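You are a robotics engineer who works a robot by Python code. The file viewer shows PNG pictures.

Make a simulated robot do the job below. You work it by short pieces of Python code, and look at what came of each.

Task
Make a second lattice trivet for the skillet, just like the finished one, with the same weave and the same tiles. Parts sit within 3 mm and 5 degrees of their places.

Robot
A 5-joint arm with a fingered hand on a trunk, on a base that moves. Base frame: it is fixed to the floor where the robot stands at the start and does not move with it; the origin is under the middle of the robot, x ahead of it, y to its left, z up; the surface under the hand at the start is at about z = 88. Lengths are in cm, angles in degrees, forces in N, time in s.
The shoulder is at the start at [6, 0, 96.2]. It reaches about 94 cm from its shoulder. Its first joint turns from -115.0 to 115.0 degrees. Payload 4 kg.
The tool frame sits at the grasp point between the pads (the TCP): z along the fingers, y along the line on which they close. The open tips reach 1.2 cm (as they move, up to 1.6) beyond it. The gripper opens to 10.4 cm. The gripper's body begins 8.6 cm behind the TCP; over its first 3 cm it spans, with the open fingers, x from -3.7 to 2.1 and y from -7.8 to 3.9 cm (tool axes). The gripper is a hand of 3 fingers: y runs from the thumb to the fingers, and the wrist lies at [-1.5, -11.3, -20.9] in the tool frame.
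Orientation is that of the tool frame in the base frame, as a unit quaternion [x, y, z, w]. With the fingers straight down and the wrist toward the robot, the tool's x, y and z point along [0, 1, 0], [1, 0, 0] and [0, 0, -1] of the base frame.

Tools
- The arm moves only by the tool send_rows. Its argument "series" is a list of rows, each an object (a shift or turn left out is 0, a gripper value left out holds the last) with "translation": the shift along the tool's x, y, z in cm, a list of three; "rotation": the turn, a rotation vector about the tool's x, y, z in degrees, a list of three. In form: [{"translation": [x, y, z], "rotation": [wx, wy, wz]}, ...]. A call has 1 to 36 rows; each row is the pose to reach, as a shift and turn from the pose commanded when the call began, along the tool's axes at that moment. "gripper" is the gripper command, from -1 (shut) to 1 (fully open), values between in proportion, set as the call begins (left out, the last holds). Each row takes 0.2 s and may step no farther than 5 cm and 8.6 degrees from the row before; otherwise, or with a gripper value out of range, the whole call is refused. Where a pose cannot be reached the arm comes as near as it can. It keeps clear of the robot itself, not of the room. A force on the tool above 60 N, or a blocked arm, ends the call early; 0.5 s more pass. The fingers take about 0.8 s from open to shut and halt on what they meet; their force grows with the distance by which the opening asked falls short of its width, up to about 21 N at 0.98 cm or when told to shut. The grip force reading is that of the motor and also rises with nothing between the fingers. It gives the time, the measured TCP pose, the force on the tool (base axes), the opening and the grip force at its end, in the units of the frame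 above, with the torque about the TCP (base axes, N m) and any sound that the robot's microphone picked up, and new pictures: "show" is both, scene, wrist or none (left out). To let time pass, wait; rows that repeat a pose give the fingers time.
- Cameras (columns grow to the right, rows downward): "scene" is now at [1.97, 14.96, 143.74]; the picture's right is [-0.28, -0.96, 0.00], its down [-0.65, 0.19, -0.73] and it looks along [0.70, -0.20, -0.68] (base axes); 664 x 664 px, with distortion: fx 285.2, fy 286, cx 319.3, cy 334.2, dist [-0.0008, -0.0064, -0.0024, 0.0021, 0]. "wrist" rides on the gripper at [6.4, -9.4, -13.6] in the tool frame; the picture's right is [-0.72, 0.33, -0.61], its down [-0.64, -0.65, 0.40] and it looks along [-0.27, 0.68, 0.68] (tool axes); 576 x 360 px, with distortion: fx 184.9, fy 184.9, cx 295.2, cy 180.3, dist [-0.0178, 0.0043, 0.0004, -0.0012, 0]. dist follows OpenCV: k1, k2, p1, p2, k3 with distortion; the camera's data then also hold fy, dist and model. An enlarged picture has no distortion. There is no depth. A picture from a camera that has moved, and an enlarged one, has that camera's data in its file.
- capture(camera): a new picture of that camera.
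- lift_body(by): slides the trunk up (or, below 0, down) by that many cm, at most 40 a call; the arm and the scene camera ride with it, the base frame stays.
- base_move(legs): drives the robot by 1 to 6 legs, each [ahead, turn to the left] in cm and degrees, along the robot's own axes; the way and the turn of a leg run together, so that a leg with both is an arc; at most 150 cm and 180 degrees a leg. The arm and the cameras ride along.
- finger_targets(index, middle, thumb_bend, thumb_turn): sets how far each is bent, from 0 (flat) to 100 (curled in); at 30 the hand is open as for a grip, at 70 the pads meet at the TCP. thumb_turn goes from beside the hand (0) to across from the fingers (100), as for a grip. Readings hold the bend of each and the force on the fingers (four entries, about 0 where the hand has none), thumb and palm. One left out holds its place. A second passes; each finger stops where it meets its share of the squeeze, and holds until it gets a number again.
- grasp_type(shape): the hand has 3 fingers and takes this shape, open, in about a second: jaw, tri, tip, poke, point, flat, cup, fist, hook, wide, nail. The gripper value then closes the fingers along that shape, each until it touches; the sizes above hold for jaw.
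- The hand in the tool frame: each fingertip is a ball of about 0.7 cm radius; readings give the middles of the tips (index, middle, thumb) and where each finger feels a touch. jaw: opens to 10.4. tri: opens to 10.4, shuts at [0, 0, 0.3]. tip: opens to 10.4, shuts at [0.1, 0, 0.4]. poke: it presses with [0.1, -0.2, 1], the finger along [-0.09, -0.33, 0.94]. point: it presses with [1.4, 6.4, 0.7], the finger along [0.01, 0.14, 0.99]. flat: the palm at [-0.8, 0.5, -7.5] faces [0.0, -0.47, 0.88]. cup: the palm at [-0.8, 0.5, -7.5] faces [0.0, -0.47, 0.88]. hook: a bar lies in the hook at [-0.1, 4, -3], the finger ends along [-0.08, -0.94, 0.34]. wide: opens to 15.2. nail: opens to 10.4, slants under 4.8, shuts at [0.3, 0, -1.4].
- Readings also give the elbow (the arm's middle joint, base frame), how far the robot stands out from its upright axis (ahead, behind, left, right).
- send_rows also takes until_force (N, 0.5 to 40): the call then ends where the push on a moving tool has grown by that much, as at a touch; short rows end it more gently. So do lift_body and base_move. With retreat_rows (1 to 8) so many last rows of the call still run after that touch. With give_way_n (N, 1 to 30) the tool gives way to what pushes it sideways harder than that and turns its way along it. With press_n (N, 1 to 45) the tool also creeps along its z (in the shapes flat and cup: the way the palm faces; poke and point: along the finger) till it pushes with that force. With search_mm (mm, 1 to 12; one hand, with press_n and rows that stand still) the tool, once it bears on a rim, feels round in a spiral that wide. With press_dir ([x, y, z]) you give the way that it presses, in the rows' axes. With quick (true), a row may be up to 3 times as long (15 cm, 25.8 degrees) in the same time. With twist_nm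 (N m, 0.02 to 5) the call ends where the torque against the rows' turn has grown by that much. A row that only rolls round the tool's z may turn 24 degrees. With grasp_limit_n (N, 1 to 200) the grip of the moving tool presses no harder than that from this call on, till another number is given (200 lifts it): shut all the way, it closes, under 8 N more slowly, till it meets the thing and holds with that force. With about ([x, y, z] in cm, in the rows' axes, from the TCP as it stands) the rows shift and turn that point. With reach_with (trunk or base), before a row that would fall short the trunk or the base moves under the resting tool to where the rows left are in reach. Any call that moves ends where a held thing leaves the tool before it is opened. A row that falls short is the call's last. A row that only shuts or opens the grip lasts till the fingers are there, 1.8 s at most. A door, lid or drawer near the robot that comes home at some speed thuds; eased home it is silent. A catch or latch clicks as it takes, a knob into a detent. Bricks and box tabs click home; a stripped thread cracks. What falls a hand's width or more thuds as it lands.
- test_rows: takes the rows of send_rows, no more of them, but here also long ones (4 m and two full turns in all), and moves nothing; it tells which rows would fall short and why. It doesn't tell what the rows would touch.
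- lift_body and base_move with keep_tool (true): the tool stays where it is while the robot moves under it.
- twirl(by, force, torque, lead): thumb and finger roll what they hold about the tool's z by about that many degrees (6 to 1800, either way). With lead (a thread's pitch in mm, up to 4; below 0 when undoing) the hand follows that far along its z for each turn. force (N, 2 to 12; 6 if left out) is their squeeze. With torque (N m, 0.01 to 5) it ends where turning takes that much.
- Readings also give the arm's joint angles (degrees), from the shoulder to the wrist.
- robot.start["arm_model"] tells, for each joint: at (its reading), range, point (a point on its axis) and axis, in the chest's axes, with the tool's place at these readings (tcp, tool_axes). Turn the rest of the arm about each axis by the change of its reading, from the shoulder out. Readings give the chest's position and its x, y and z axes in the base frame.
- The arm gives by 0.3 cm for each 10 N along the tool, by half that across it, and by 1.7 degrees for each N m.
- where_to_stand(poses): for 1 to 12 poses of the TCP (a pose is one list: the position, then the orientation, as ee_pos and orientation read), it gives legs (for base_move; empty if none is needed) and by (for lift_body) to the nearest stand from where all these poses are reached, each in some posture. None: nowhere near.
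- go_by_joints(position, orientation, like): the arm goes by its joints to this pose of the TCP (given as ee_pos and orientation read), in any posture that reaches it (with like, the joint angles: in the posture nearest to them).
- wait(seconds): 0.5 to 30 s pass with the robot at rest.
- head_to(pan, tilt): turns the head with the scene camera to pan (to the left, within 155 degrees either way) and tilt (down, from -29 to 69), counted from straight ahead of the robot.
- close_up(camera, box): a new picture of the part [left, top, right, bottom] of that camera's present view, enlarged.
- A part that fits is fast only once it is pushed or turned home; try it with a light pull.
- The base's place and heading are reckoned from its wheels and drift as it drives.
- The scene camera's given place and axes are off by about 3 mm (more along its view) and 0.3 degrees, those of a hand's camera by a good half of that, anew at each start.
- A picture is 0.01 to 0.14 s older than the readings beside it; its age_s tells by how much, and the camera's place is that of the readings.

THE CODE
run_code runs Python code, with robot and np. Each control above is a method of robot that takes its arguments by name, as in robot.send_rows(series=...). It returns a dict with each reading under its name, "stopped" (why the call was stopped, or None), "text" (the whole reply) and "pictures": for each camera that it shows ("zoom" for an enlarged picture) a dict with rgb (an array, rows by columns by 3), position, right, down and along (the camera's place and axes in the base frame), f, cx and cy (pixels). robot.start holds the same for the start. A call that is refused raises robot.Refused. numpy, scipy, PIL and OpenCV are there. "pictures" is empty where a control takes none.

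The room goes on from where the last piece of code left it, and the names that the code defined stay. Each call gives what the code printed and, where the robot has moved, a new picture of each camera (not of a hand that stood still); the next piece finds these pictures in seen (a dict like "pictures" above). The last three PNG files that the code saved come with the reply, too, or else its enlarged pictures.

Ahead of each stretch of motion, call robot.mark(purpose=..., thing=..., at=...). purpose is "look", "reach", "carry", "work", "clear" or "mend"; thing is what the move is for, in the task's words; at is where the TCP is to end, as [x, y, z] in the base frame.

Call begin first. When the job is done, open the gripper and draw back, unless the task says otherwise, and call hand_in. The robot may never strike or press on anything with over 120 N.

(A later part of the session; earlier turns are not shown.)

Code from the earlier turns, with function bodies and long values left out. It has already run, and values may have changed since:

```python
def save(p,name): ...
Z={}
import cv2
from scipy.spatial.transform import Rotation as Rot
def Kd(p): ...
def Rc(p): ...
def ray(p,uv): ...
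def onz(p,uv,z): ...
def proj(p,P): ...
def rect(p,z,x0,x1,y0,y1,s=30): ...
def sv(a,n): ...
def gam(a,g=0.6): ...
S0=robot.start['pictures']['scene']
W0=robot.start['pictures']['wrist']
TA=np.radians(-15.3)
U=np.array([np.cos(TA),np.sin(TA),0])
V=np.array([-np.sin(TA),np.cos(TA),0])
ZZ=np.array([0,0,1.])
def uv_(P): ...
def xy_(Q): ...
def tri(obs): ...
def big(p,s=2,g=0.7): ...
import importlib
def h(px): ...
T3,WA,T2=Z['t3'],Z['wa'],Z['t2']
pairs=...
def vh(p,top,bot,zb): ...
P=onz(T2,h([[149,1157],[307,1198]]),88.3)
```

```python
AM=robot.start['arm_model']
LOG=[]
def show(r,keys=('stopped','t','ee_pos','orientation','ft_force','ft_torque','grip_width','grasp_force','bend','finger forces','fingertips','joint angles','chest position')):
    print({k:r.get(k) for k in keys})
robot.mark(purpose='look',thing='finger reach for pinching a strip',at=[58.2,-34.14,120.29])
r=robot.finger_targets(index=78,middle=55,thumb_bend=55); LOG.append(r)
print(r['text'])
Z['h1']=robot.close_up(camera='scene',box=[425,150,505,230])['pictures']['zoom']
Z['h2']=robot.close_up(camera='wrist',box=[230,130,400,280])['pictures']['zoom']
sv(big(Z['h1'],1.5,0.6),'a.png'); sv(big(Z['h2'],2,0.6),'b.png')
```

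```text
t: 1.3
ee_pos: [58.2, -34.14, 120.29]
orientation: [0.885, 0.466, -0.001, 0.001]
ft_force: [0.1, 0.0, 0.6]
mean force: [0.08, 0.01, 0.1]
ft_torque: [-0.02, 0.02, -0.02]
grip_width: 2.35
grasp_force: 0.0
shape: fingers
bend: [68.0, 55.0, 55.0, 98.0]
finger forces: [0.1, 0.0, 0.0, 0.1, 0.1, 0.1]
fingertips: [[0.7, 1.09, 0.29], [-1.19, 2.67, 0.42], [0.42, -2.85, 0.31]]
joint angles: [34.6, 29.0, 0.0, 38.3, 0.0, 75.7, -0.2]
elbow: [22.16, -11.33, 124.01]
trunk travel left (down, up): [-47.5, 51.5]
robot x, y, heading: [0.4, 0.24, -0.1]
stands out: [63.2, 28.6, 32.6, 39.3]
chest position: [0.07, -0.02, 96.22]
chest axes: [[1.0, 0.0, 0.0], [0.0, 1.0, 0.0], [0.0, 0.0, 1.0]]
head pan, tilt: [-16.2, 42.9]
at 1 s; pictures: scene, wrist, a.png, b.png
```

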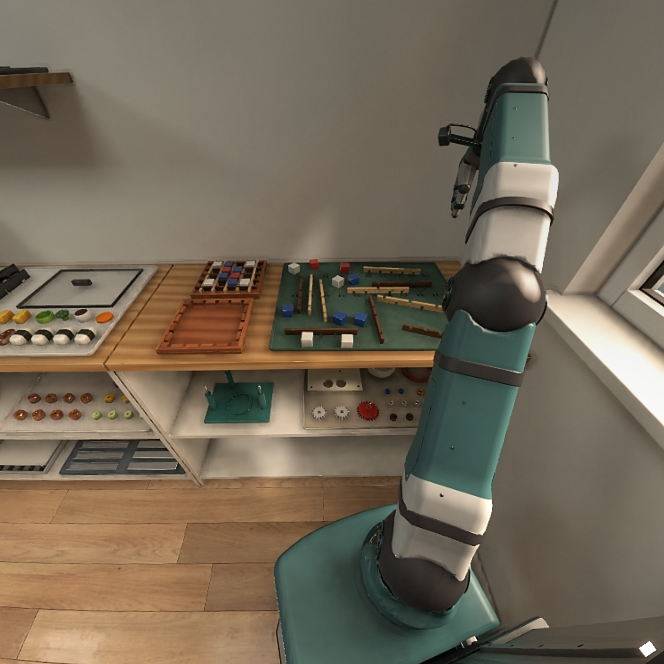

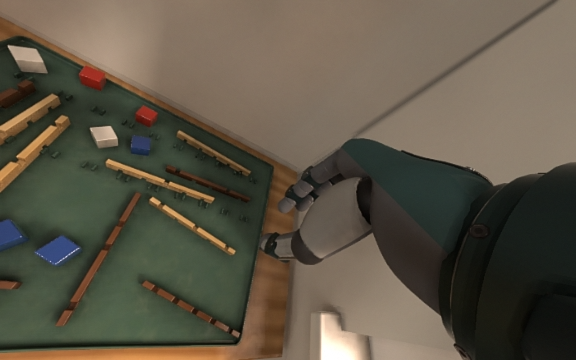

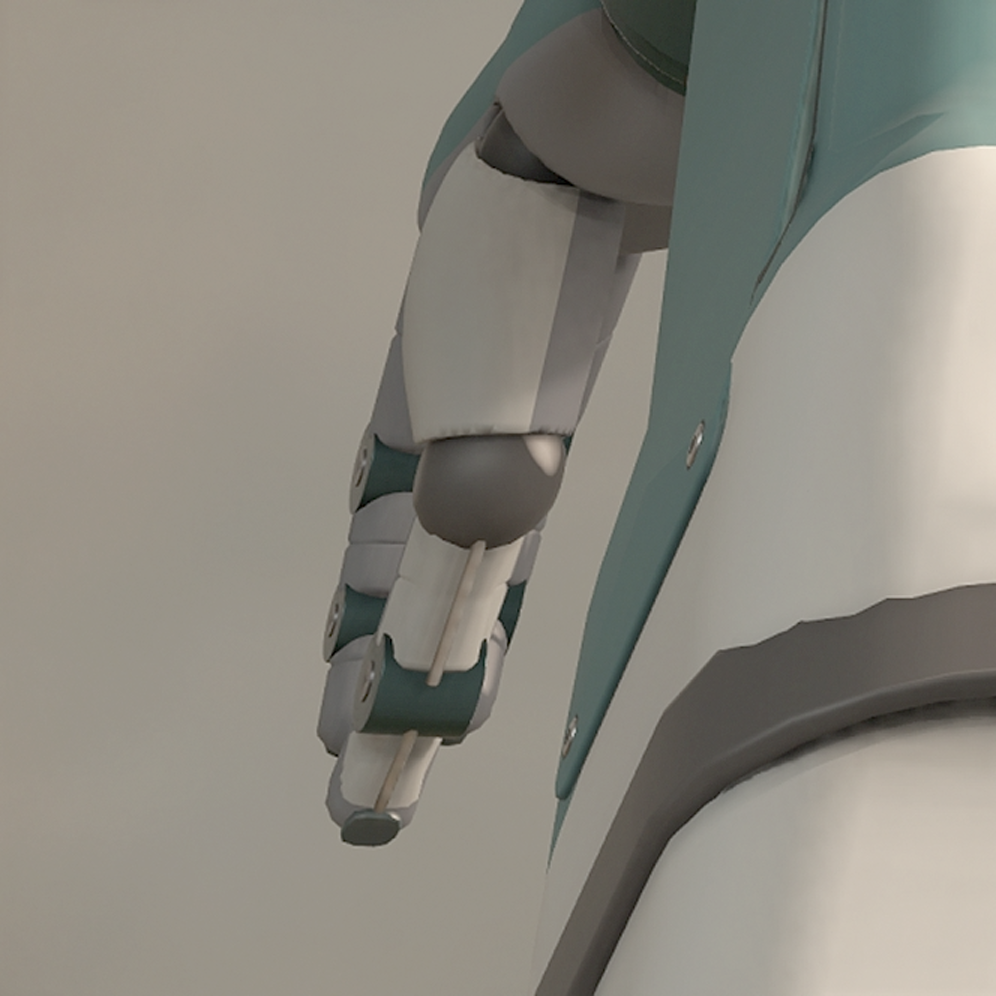

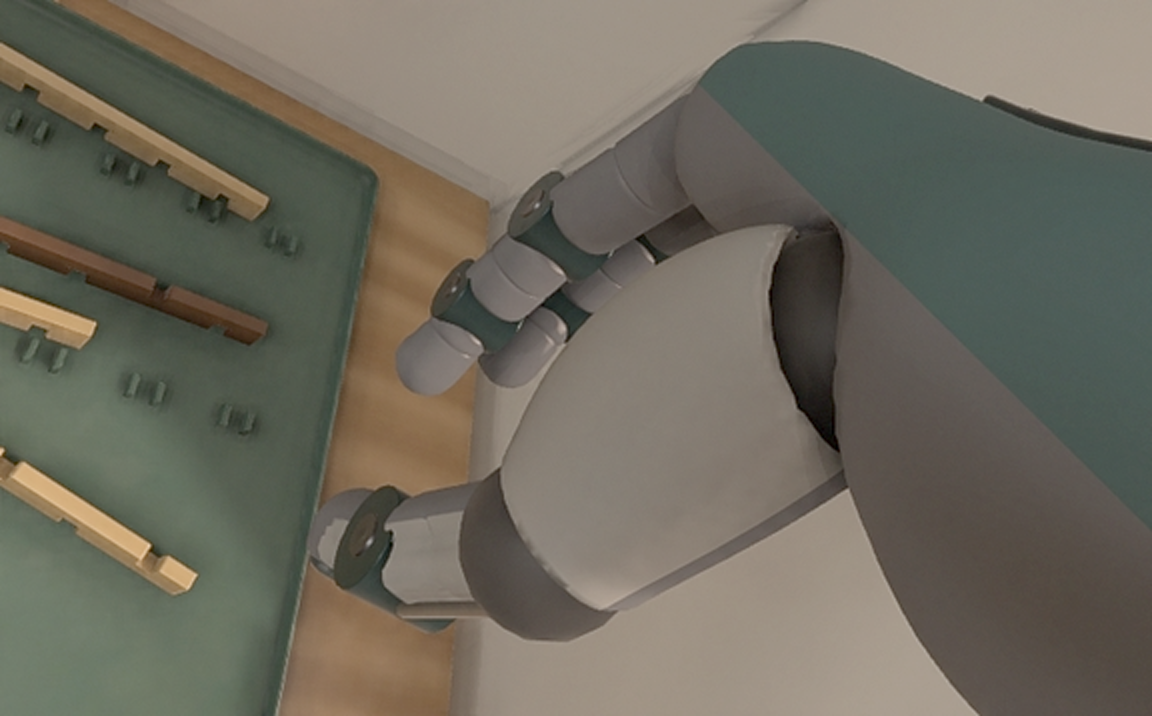

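```python
r=robot.capture(camera='wrist'); print(r['text']); print(r.keys())
def tool_T(r):
    return Rot.from_quat(r['orientation']).as_matrix(), np.array(r['ee_pos'],float)
Rt,pt=tool_T(LOG[0])
def h15(px): return (np.array(px,float)+0.5)/1.5-0.5
for k,(a,b) in {'idx PIP cap':([361,467],[535,205]),'idx DIP cap':([333,620],[452,288]),'thumb IP cap':([368,686],[364,537]),'thumb MCP':([490,487],[545,550]),'idx tip':([350,725],[429,362])}.items():
    X,e=tri([(Z['h1'],h15(a)),(Z['h2'],h(b))]); print(k,Rt.T@(X-pt),e)
for t in LOG[0]['fingertips']:
    print(proj(Z['h2'],pt+Rt@np.array(t))*2+.5, proj(Z['h1'],pt+Rt@np.array(t))*1.5+.25)
```

```text
taken
dict_keys(['stopped', 'text', 'taken', 'pictures'])
idx PIP cap [ 1.58  2.49 -3.41] [0.03, 0.03]
idx DIP cap [ 1.37  1.74 -0.99] [0.04, 0.04]
thumb IP cap [ 1.04 -3.8  -1.61] [0.06, 0.06]
thumb MCP [ 0.15 -4.09 -4.98] [0.08, 0.08]
idx tip [0.53 1.13 0.6 ] [0.03, 0.03]
[[429.63 353.35]] [[347.44 707.04]]
[[513.64 353.86]] [[449.71 696.7 ]]
[[359.11 528.98]] [[366.08 784.2 ]]
at 1 s; pictures: none, as the robot has not moved
```

```python
r=robot.finger_targets(index=78,middle=82,thumb_bend=50); LOG.append(r)
show(r)
Z['h1']=robot.close_up(camera='scene',box=[425,150,505,230])['pictures']['zoom']
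Z['h2']=robot.close_up(camera='wrist',box=[230,130,400,280])['pictures']['zoom']
sv(big(Z['h1'],1.5,0.6),'a.png'); sv(big(Z['h2'],2,0.6),'b.png')
```

```text
{'stopped': None, 't': 2.6, 'ee_pos': [58.2, -34.14, 120.29], 'orientation': [0.885, 0.466, -0.001, 0.001], 'ft_force': [0.7, 0.4, -0.7], 'ft_torque': [0.02, 0.06, 0.01], 'grip_width': 1.31, 'grasp_force': 0.0, 'bend': [78.0, 80.0, 55.0, 98.0], 'finger forces': [0.0, 0.1, 0.0, 0.1, 0.0, 0.1], 'fingertips': [[0.44, -0.94, -1.02], [-1.07, -1.19, -1.66], [0.29, -3.38, 0.28]], 'joint angles': [34.6, 29.0, 0.0, 38.3, 0.0, 75.7, -0.2], 'chest position': [0.07, -0.02, 96.22]}
at 3 s; pictures: scene, wrist, a.png, b.png
```

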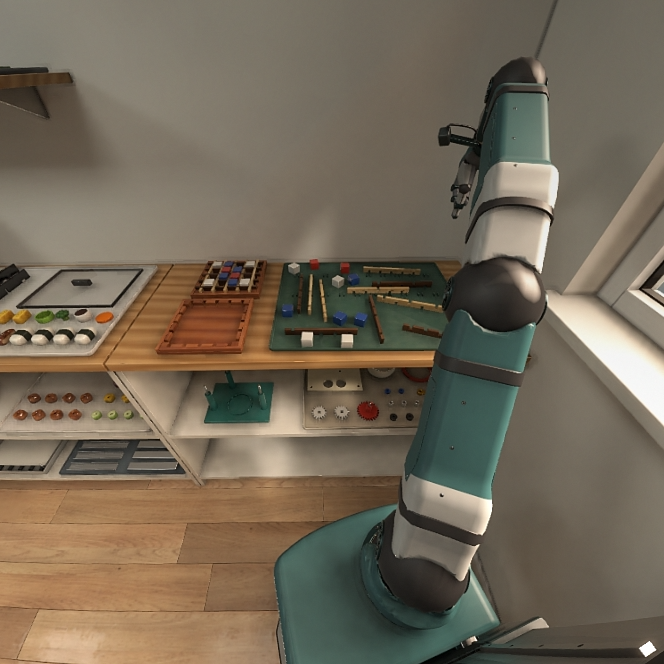

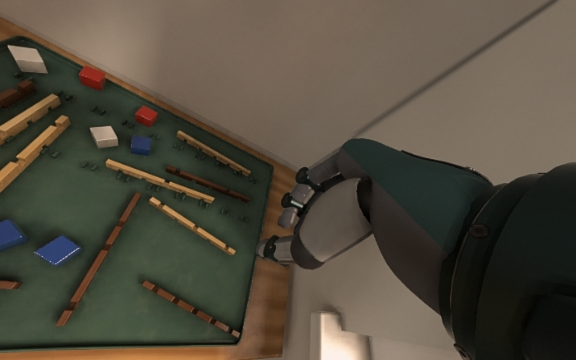

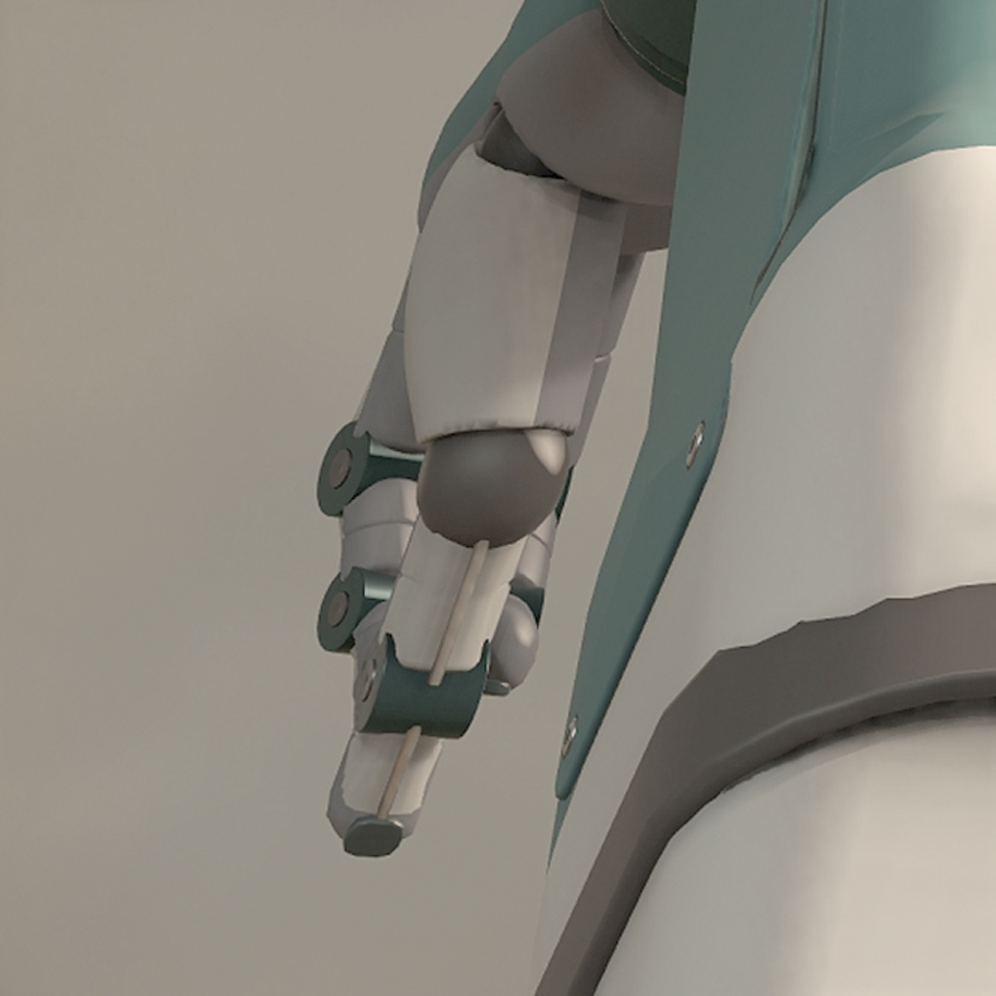

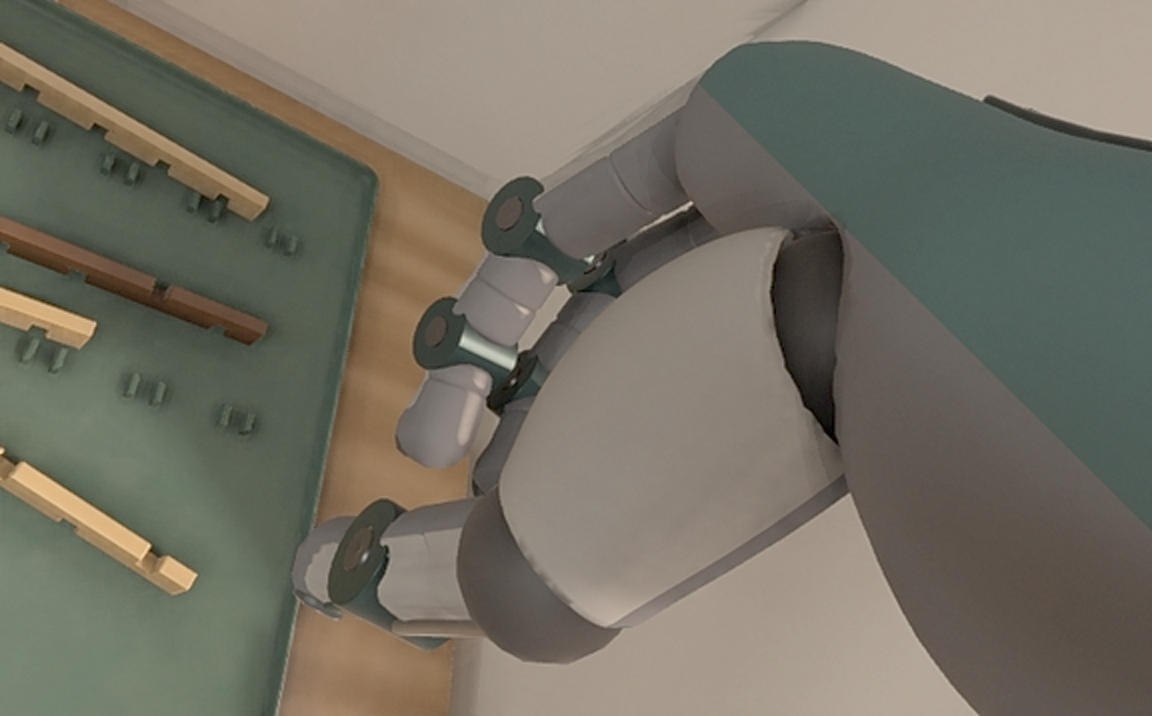

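```python
r=robot.grasp_type(shape='flat'); LOG.append(r)
show(r)
Z['h1']=robot.close_up(camera='scene',box=[425,130,505,230])['pictures']['zoom']
Z['h2']=robot.close_up(camera='wrist',box=[250,110,400,230])['pictures']['zoom']
sv(big(Z['h1'],1.5,0.6),'a.png'); sv(big(Z['h2'],2,0.6),'b.png')
```

```text
{'stopped': None, 't': 3.5, 'ee_pos': [58.2, -34.15, 120.29], 'orientation': [0.885, 0.466, -0.001, 0.001], 'ft_force': [-0.3, 0.3, 0.1], 'ft_torque': [-0.02, 0.02, 0.01], 'grip_width': 9.61, 'grasp_force': 0.0, 'bend': [4.0, 3.0, 72.0, 19.0], 'finger forces': [0.0, 0.0, 0.0, 0.0, 0.0, 0.0], 'fingertips': [[1.14, 9.29, -2.0], [-1.09, 10.32, -1.43], [4.55, 5.31, -4.66]], 'joint angles': [34.6, 29.0, 0.0, 38.3, 0.0, 75.7, -0.1], 'chest position': [0.07, -0.02, 96.22]}
at 4 s; pictures: scene, wrist, a.png, b.png
```

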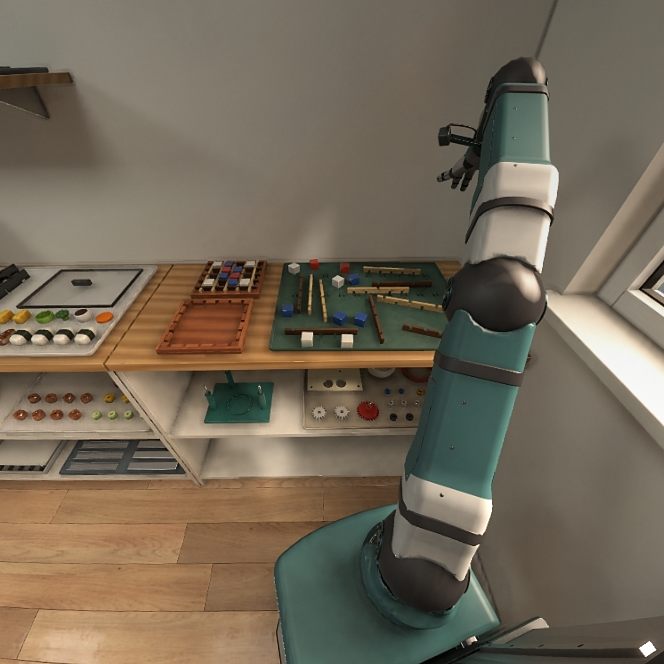

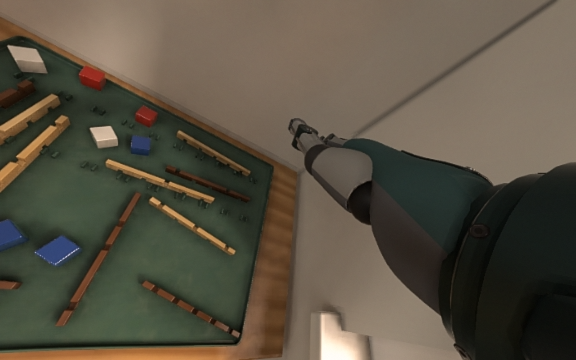

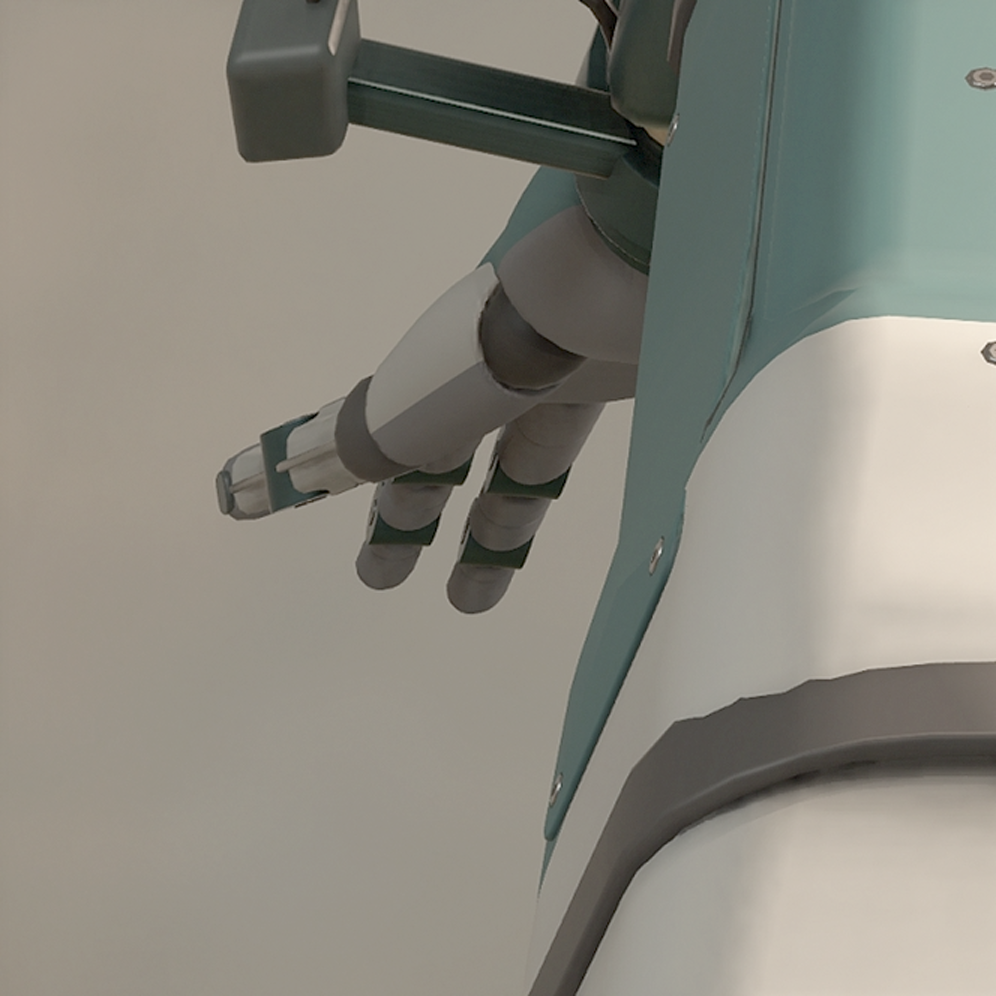

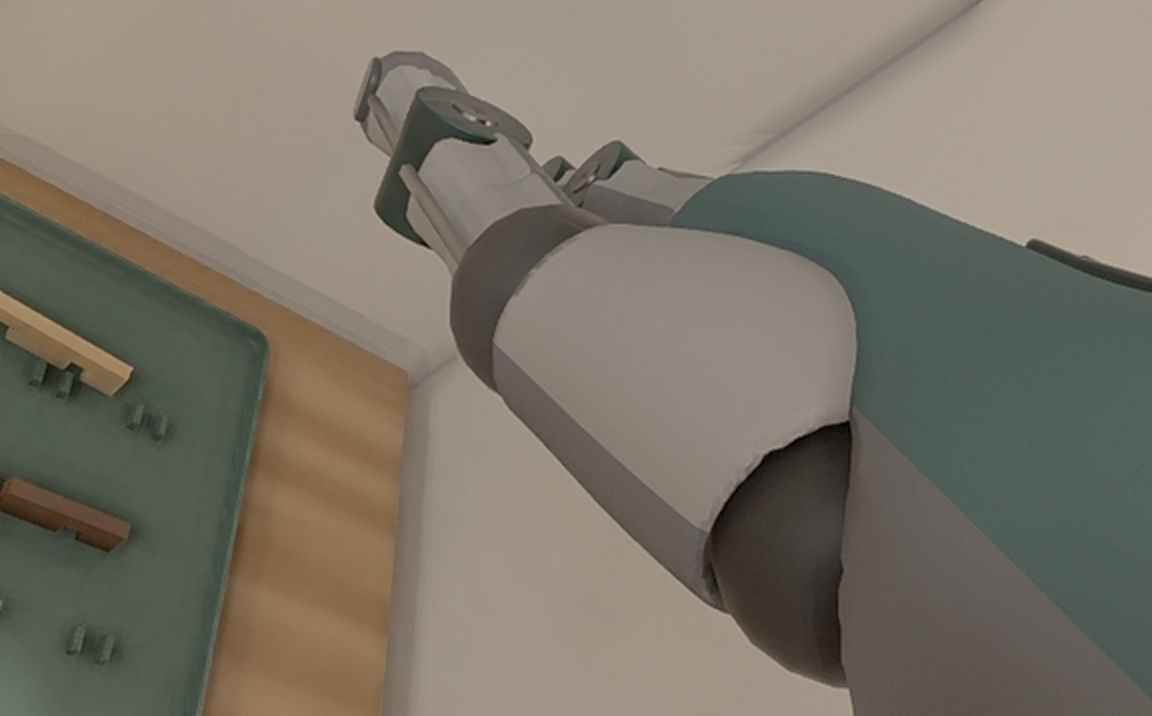

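```python
At=np.array([0,0.602,0.799]); At/=np.linalg.norm(At); Et=np.array([0,At[2],-At[1]]); Xt=np.array([1.,0,0])
def xed(P): P=np.array(P,float); return np.stack([P@Xt,P@Et,P@At],-1)
r=robot.finger_targets(index=12,middle=17,thumb_bend=30,thumb_turn=97); LOG.append(r)
show(r); print(xed(r['fingertips']))
Z['h1']=robot.close_up(camera='scene',box=[425,150,505,230])['pictures']['zoom']
Z['h2']=robot.close_up(camera='wrist',box=[230,130,400,280])['pictures']['zoom']
for k,(a,b) in {'idx78 PIP cap':([341,467],[510,212]),'idx78 DIP cap':([338,608],[433,331]),'thumb50 IP':([369,682],[356,551])}.items():
    X,e=tri([(Z['h1'],h15(a)),(Z['h2'],h(b))]); print(k,xed(Rt.T@(X-pt)),e)
Z['h2']=robot.close_up(camera='wrist',box=[280,110,380,200])['pictures']['zoom']
sv(big(Z['h1'],1.5,0.6),'a.png'); sv(big(Z['h2'],2,0.6),'b.png')
```

```text
{'stopped': None, 't': 4.8, 'ee_pos': [58.2, -34.14, 120.29], 'orientation': [0.885, 0.466, -0.001, 0.0], 'ft_force': [0.2, 0.8, 0.1], 'ft_torque': [-0.01, -0.01, -0.01], 'grip_width': 9.12, 'grasp_force': 0.0, 'bend': [11.0, 17.0, 32.0, 24.0], 'finger forces': [0.0, 0.0, 0.1, 0.1, 0.0, 0.0], 'fingertips': [[0.96, 8.37, -1.04], [-1.14, 8.21, -0.14], [8.17, 0.85, -3.24]], 'joint angles': [34.6, 29.0, 0.0, 38.4, 0.0, 75.7, -0.2], 'chest position': [0.07, -0.02, 96.22]}
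[[ 0.96  7.31  4.21]
 [-1.14  6.64  4.83]
 [ 8.17  2.63 -2.08]]
idx78 PIP cap [ 2.01  3.52 -1.83] [0.06, 0.06]
idx78 DIP cap [ 1.54  1.06 -1.3 ] [0.08, 0.08]
thumb50 IP [ 1.1  -2.22 -3.88] [0.08, 0.08]
at 5 s; pictures: scene, wrist, a.png, b.png
```

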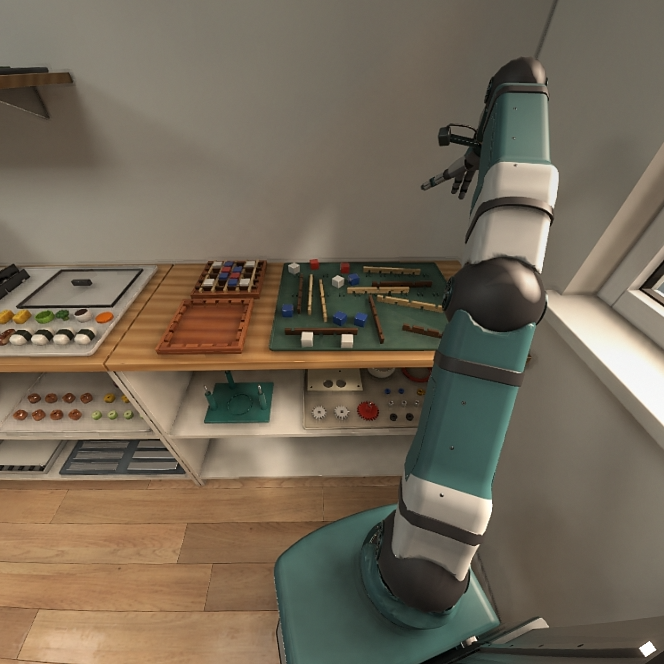

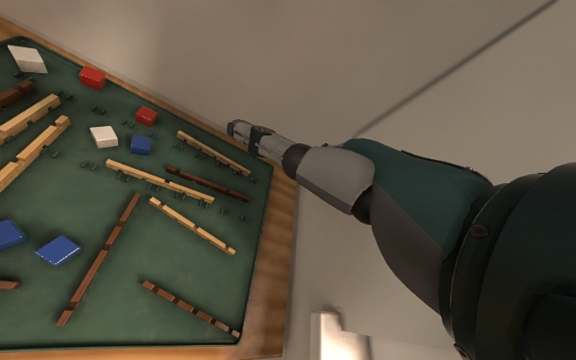

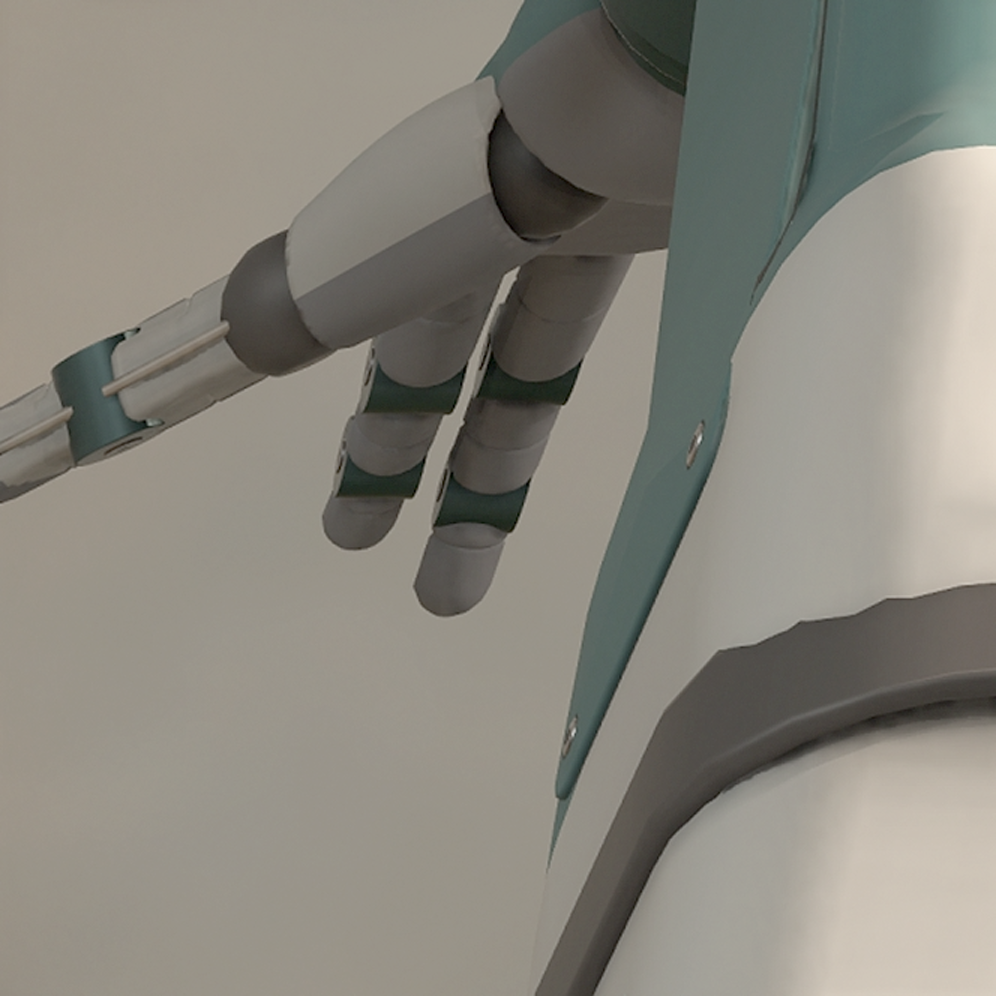

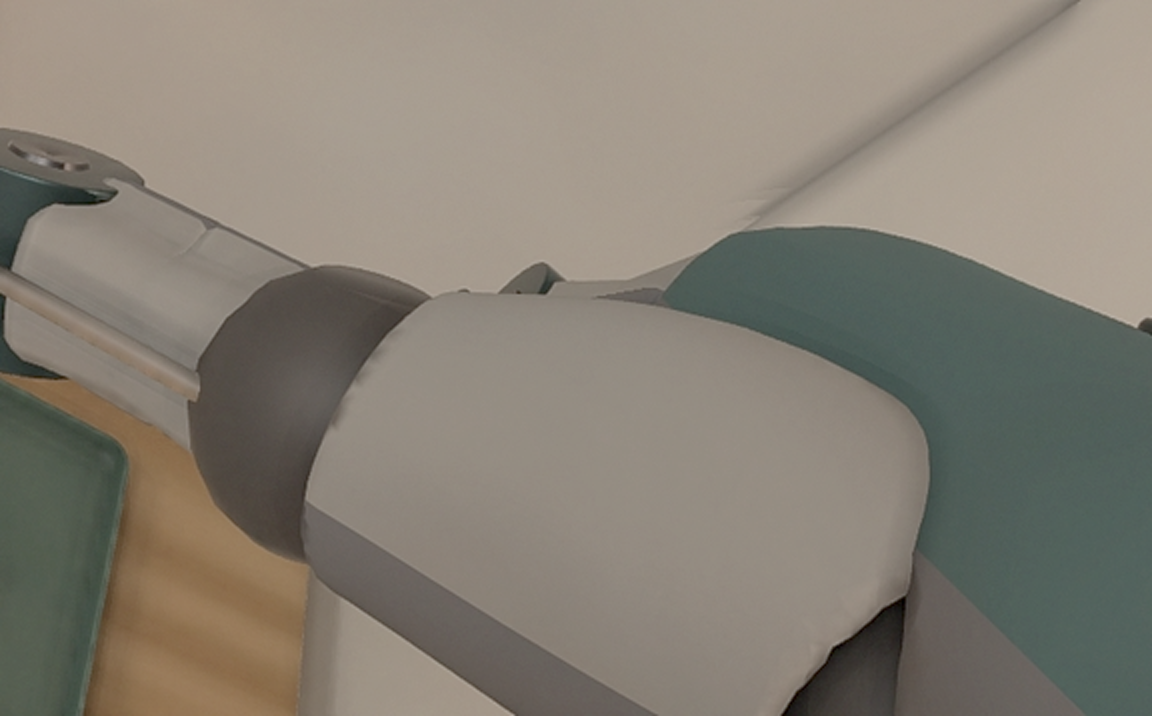

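```python
q0=np.array(AM['at']); PT=np.array(AM['point']); AX=np.array(AM['axis']); TCP0=np.array(AM['tcp']); R0=np.array(AM['tool_axes']).T
JI=[0,1,3,5,6]
def fk(q):
    R=np.eye(3); t=np.zeros(3)
    for j in JI:
        a=AX[j]/np.linalg.norm(AX[j]); Rj=Rot.from_rotvec(a*np.radians(q[j]-q0[j])).as_matrix()
        t=t+R@(PT[j]-Rj@PT[j]); R=R@Rj
    return R@R0,R@TCP0+t
print('roll axis in tool',(R0.T@AX[6]).round(4).tolist(),'wrist in tool',R0.T@(PT[5]-TCP0), xed(R0.T@(PT[5]-TCP0)))
print(np.linalg.norm(PT[3]-PT[1]),np.linalg.norm(PT[5]-PT[3]))
print('table right edge',uv_(onz(W0,[[297,176],[293,250],[287,355]],88)))
print('room corner ray'); 
X,e=tri([(S0,[537,52]),(W0,[480,55])]); print(uv_(X),e)
print('sill',uv_(tri([(S0,[549,293]),(W0,[312,313])])[0]),tri([(S0,[549,293]),(W0,[312,313])])[1])
for z in (25,30,35,40): print(z,onz(S0,[[275,565],[290,545],[340,520],[395,505],[282,660]],z)[:,:2].round(1).tolist())
print('shelf front',uv_(onz(S0,[[200,485],[400,476]],0)),uv_(onz(S0,[[200,362],[420,360]],88)))
print('mat',uv_(onz(W0,[[272,167],[238,345]],89)))
```

```text
roll axis in tool [-0.0, 0.6018, 0.7986] wrist in tool [ -1.51 -11.34 -20.93] [ -1.51   3.53 -23.54]
34.13759218222633 35.66121282289765
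table right edge [[ 98.2  -41.62  88.  ]
 [ 71.65 -42.35  88.  ]
 [ 48.36 -42.94  88.  ]]
room corner ray
[108.8  -49.32 145.35] [2.44, 2.44]
sill [ 56.46 -41.36 101.28] [2.34, 2.34]
25 [[21.9, 24.4], [25.9, 18.6], [28.2, -0.4], [27.1, -21.6], [0.4, 26.4]]
30 [[21.1, 24.0], [24.9, 18.4], [27.1, 0.3], [26.0, -20.1], [0.5, 25.9]]
35 [[20.2, 23.6], [23.9, 18.2], [26.0, 0.9], [25.0, -18.6], [0.6, 25.4]]
40 [[19.4, 23.2], [22.9, 18.1], [24.9, 1.6], [23.9, -17.0], [0.6, 25.0]]
shelf front [[ 48.66  70.79   0.  ]
 [ 51.46 -24.83   0.  ]] [[ 47.78  45.24  88.  ]
 [ 47.59 -12.17  88.  ]]
mat [[ 95.81 -30.34  89.  ]
 [ 50.68 -29.86  89.  ]]
at 5 s; pictures: none, as the robot has not moved
```

```python
robot.mark(purpose='reach',thing='first dark strip (stand at the bench)',at=[68,-45,138])
r=robot.lift_body(by=18); show(r)
r=robot.base_move(legs=[[0,33],[19.2,-48.3]]); print(r['text']); LAST=r
```

```text
{'stopped': None, 't': 7.6, 'ee_pos': [58.12, -34.2, 138.23], 'orientation': [0.885, 0.466, -0.001, 0.0], 'ft_force': [0.4, -0.2, -0.7], 'ft_torque': [0.0, -0.01, -0.02], 'grip_width': 12.95, 'grasp_force': 0.1, 'bend': [11.0, 17.0, 29.0, 90.0], 'finger forces': [0.1, 0.0, 0.0, 0.0, 0.0, 0.0], 'fingertips': [[0.96, 8.37, -1.04], [-1.09, 8.12, -0.07], [1.08, -6.12, 0.05]], 'joint angles': [34.6, 29.1, 0.0, 38.0, 0.0, 75.9, -0.1], 'chest position': [-0.03, 0.04, 114.15]}
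t: 12.0
ee_pos: [65.16, -45.77, 138.32]
orientation: [0.94, 0.341, -0.001, 0.0]
ft_force: [-0.1, -0.9, -0.5]
ft_torque: [-0.02, 0.0, -0.02]
grip_width: 12.87
grasp_force: 0.1
shape: fingers
bend: [11.0, 17.0, 33.0, 95.0]
finger forces: [0.0, 0.0, 0.1, 0.1, 0.0, 0.1]
fingertips: [[0.96, 8.37, -1.04], [-1.09, 8.12, -0.07], [0.46, -6.07, 0.17]]
joint angles: [34.6, 29.1, 0.0, 37.8, 0.0, 76.0, -0.1]
elbow: [36.93, -14.03, 141.88]
trunk travel left (down, up): [-65.4, 33.6]
robot x, y, heading: [18.04, 2.53, -15.5]
stands out: [66.8, 28.6, 32.6, 40.8]
chest position: [18.16, 2.87, 114.09]
chest axes: [[0.9629, -0.2697, -0.0004], [0.2697, 0.9629, 0.0002], [0.0004, -0.0003, 1.0]]
head pan, tilt: [-16.2, 42.9]
at 12 s; pictures: scene, wrist
```

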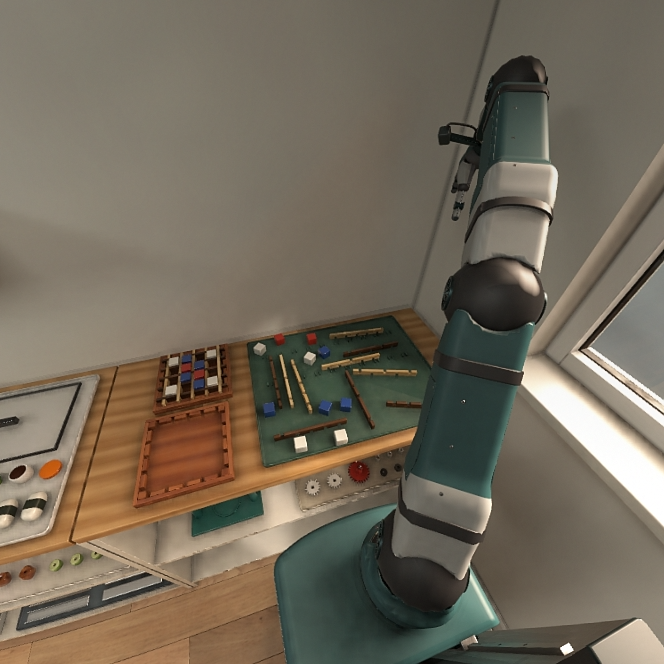

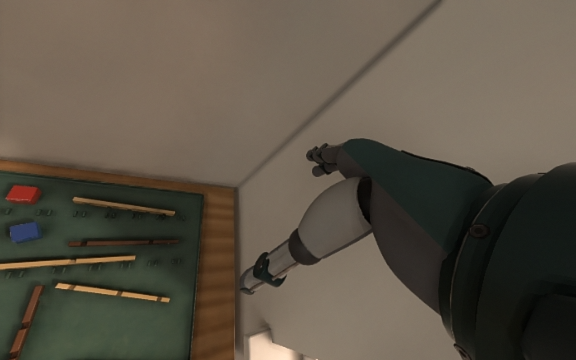

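```python
def cu(cam,box): return robot.close_up(camera=cam,box=[int(round(b)) for b in box])['pictures']['zoom']
Z['M']=cu('scene',[150,335,240,425]); Z['F']=cu('scene',[128,398,243,513]); Z['MAT']=cu('scene',[245,290,445,490])
sv(big(Z['M'],2,0.6),'a.png'); sv(big(Z['F'],2,0.7),'b.png')
def rectuv(p,z,u0,u1,v0,v1,s=30):
    us=u1-(np.arange(int((u1-u0)*s))+0.5)/s; vs=v1-(np.arange(int((v1-v0)*s))+0.5)/s
    A,B=np.meshgrid(us,vs,indexing='ij')
    P=xy_(np.c_[A.ravel(),B.ravel(),np.full(A.size,z)])
    uv=proj(p,P).reshape(*A.shape,2).astype('float32')
    return cv2.remap(np.asarray(p['rgb']).astype('uint8'),uv[...,0],uv[...,1],cv2.INTER_CUBIC)
def grid(a,u0,u1,v0,v1,s,step=5):
    a=np.ascontiguousarray(a).copy()
    for u in np.arange(np.ceil(u0/step)*step,u1,step):
        y=int((u1-u)*s); cv2.line(a,(0,y),(12,y),(255,255,0),1); cv2.putText(a,'%g'%u,(14,y+4),0,0.45,(255,255,0),1)
        for v in np.arange(np.ceil(v0/step)*step,v1,step): cv2.circle(a,(int((v1-v)*s),y),1,(255,255,0),-1)
    for v in np.arange(np.ceil(v0/step)*step,v1,step):
        x=int((v1-v)*s); cv2.line(a,(x,0),(x,12),(255,255,0),1); cv2.putText(a,'%g'%v,(x-8,26),0,0.45,(255,255,0),1)
    return a
sv(grid(gam(rectuv(Z['MAT'],90.17,48,98,-32,30,20),0.7),48,98,-32,30,20),'c.png')
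```

```text
at 12 s; pictures: a.png, b.png, c.png
```

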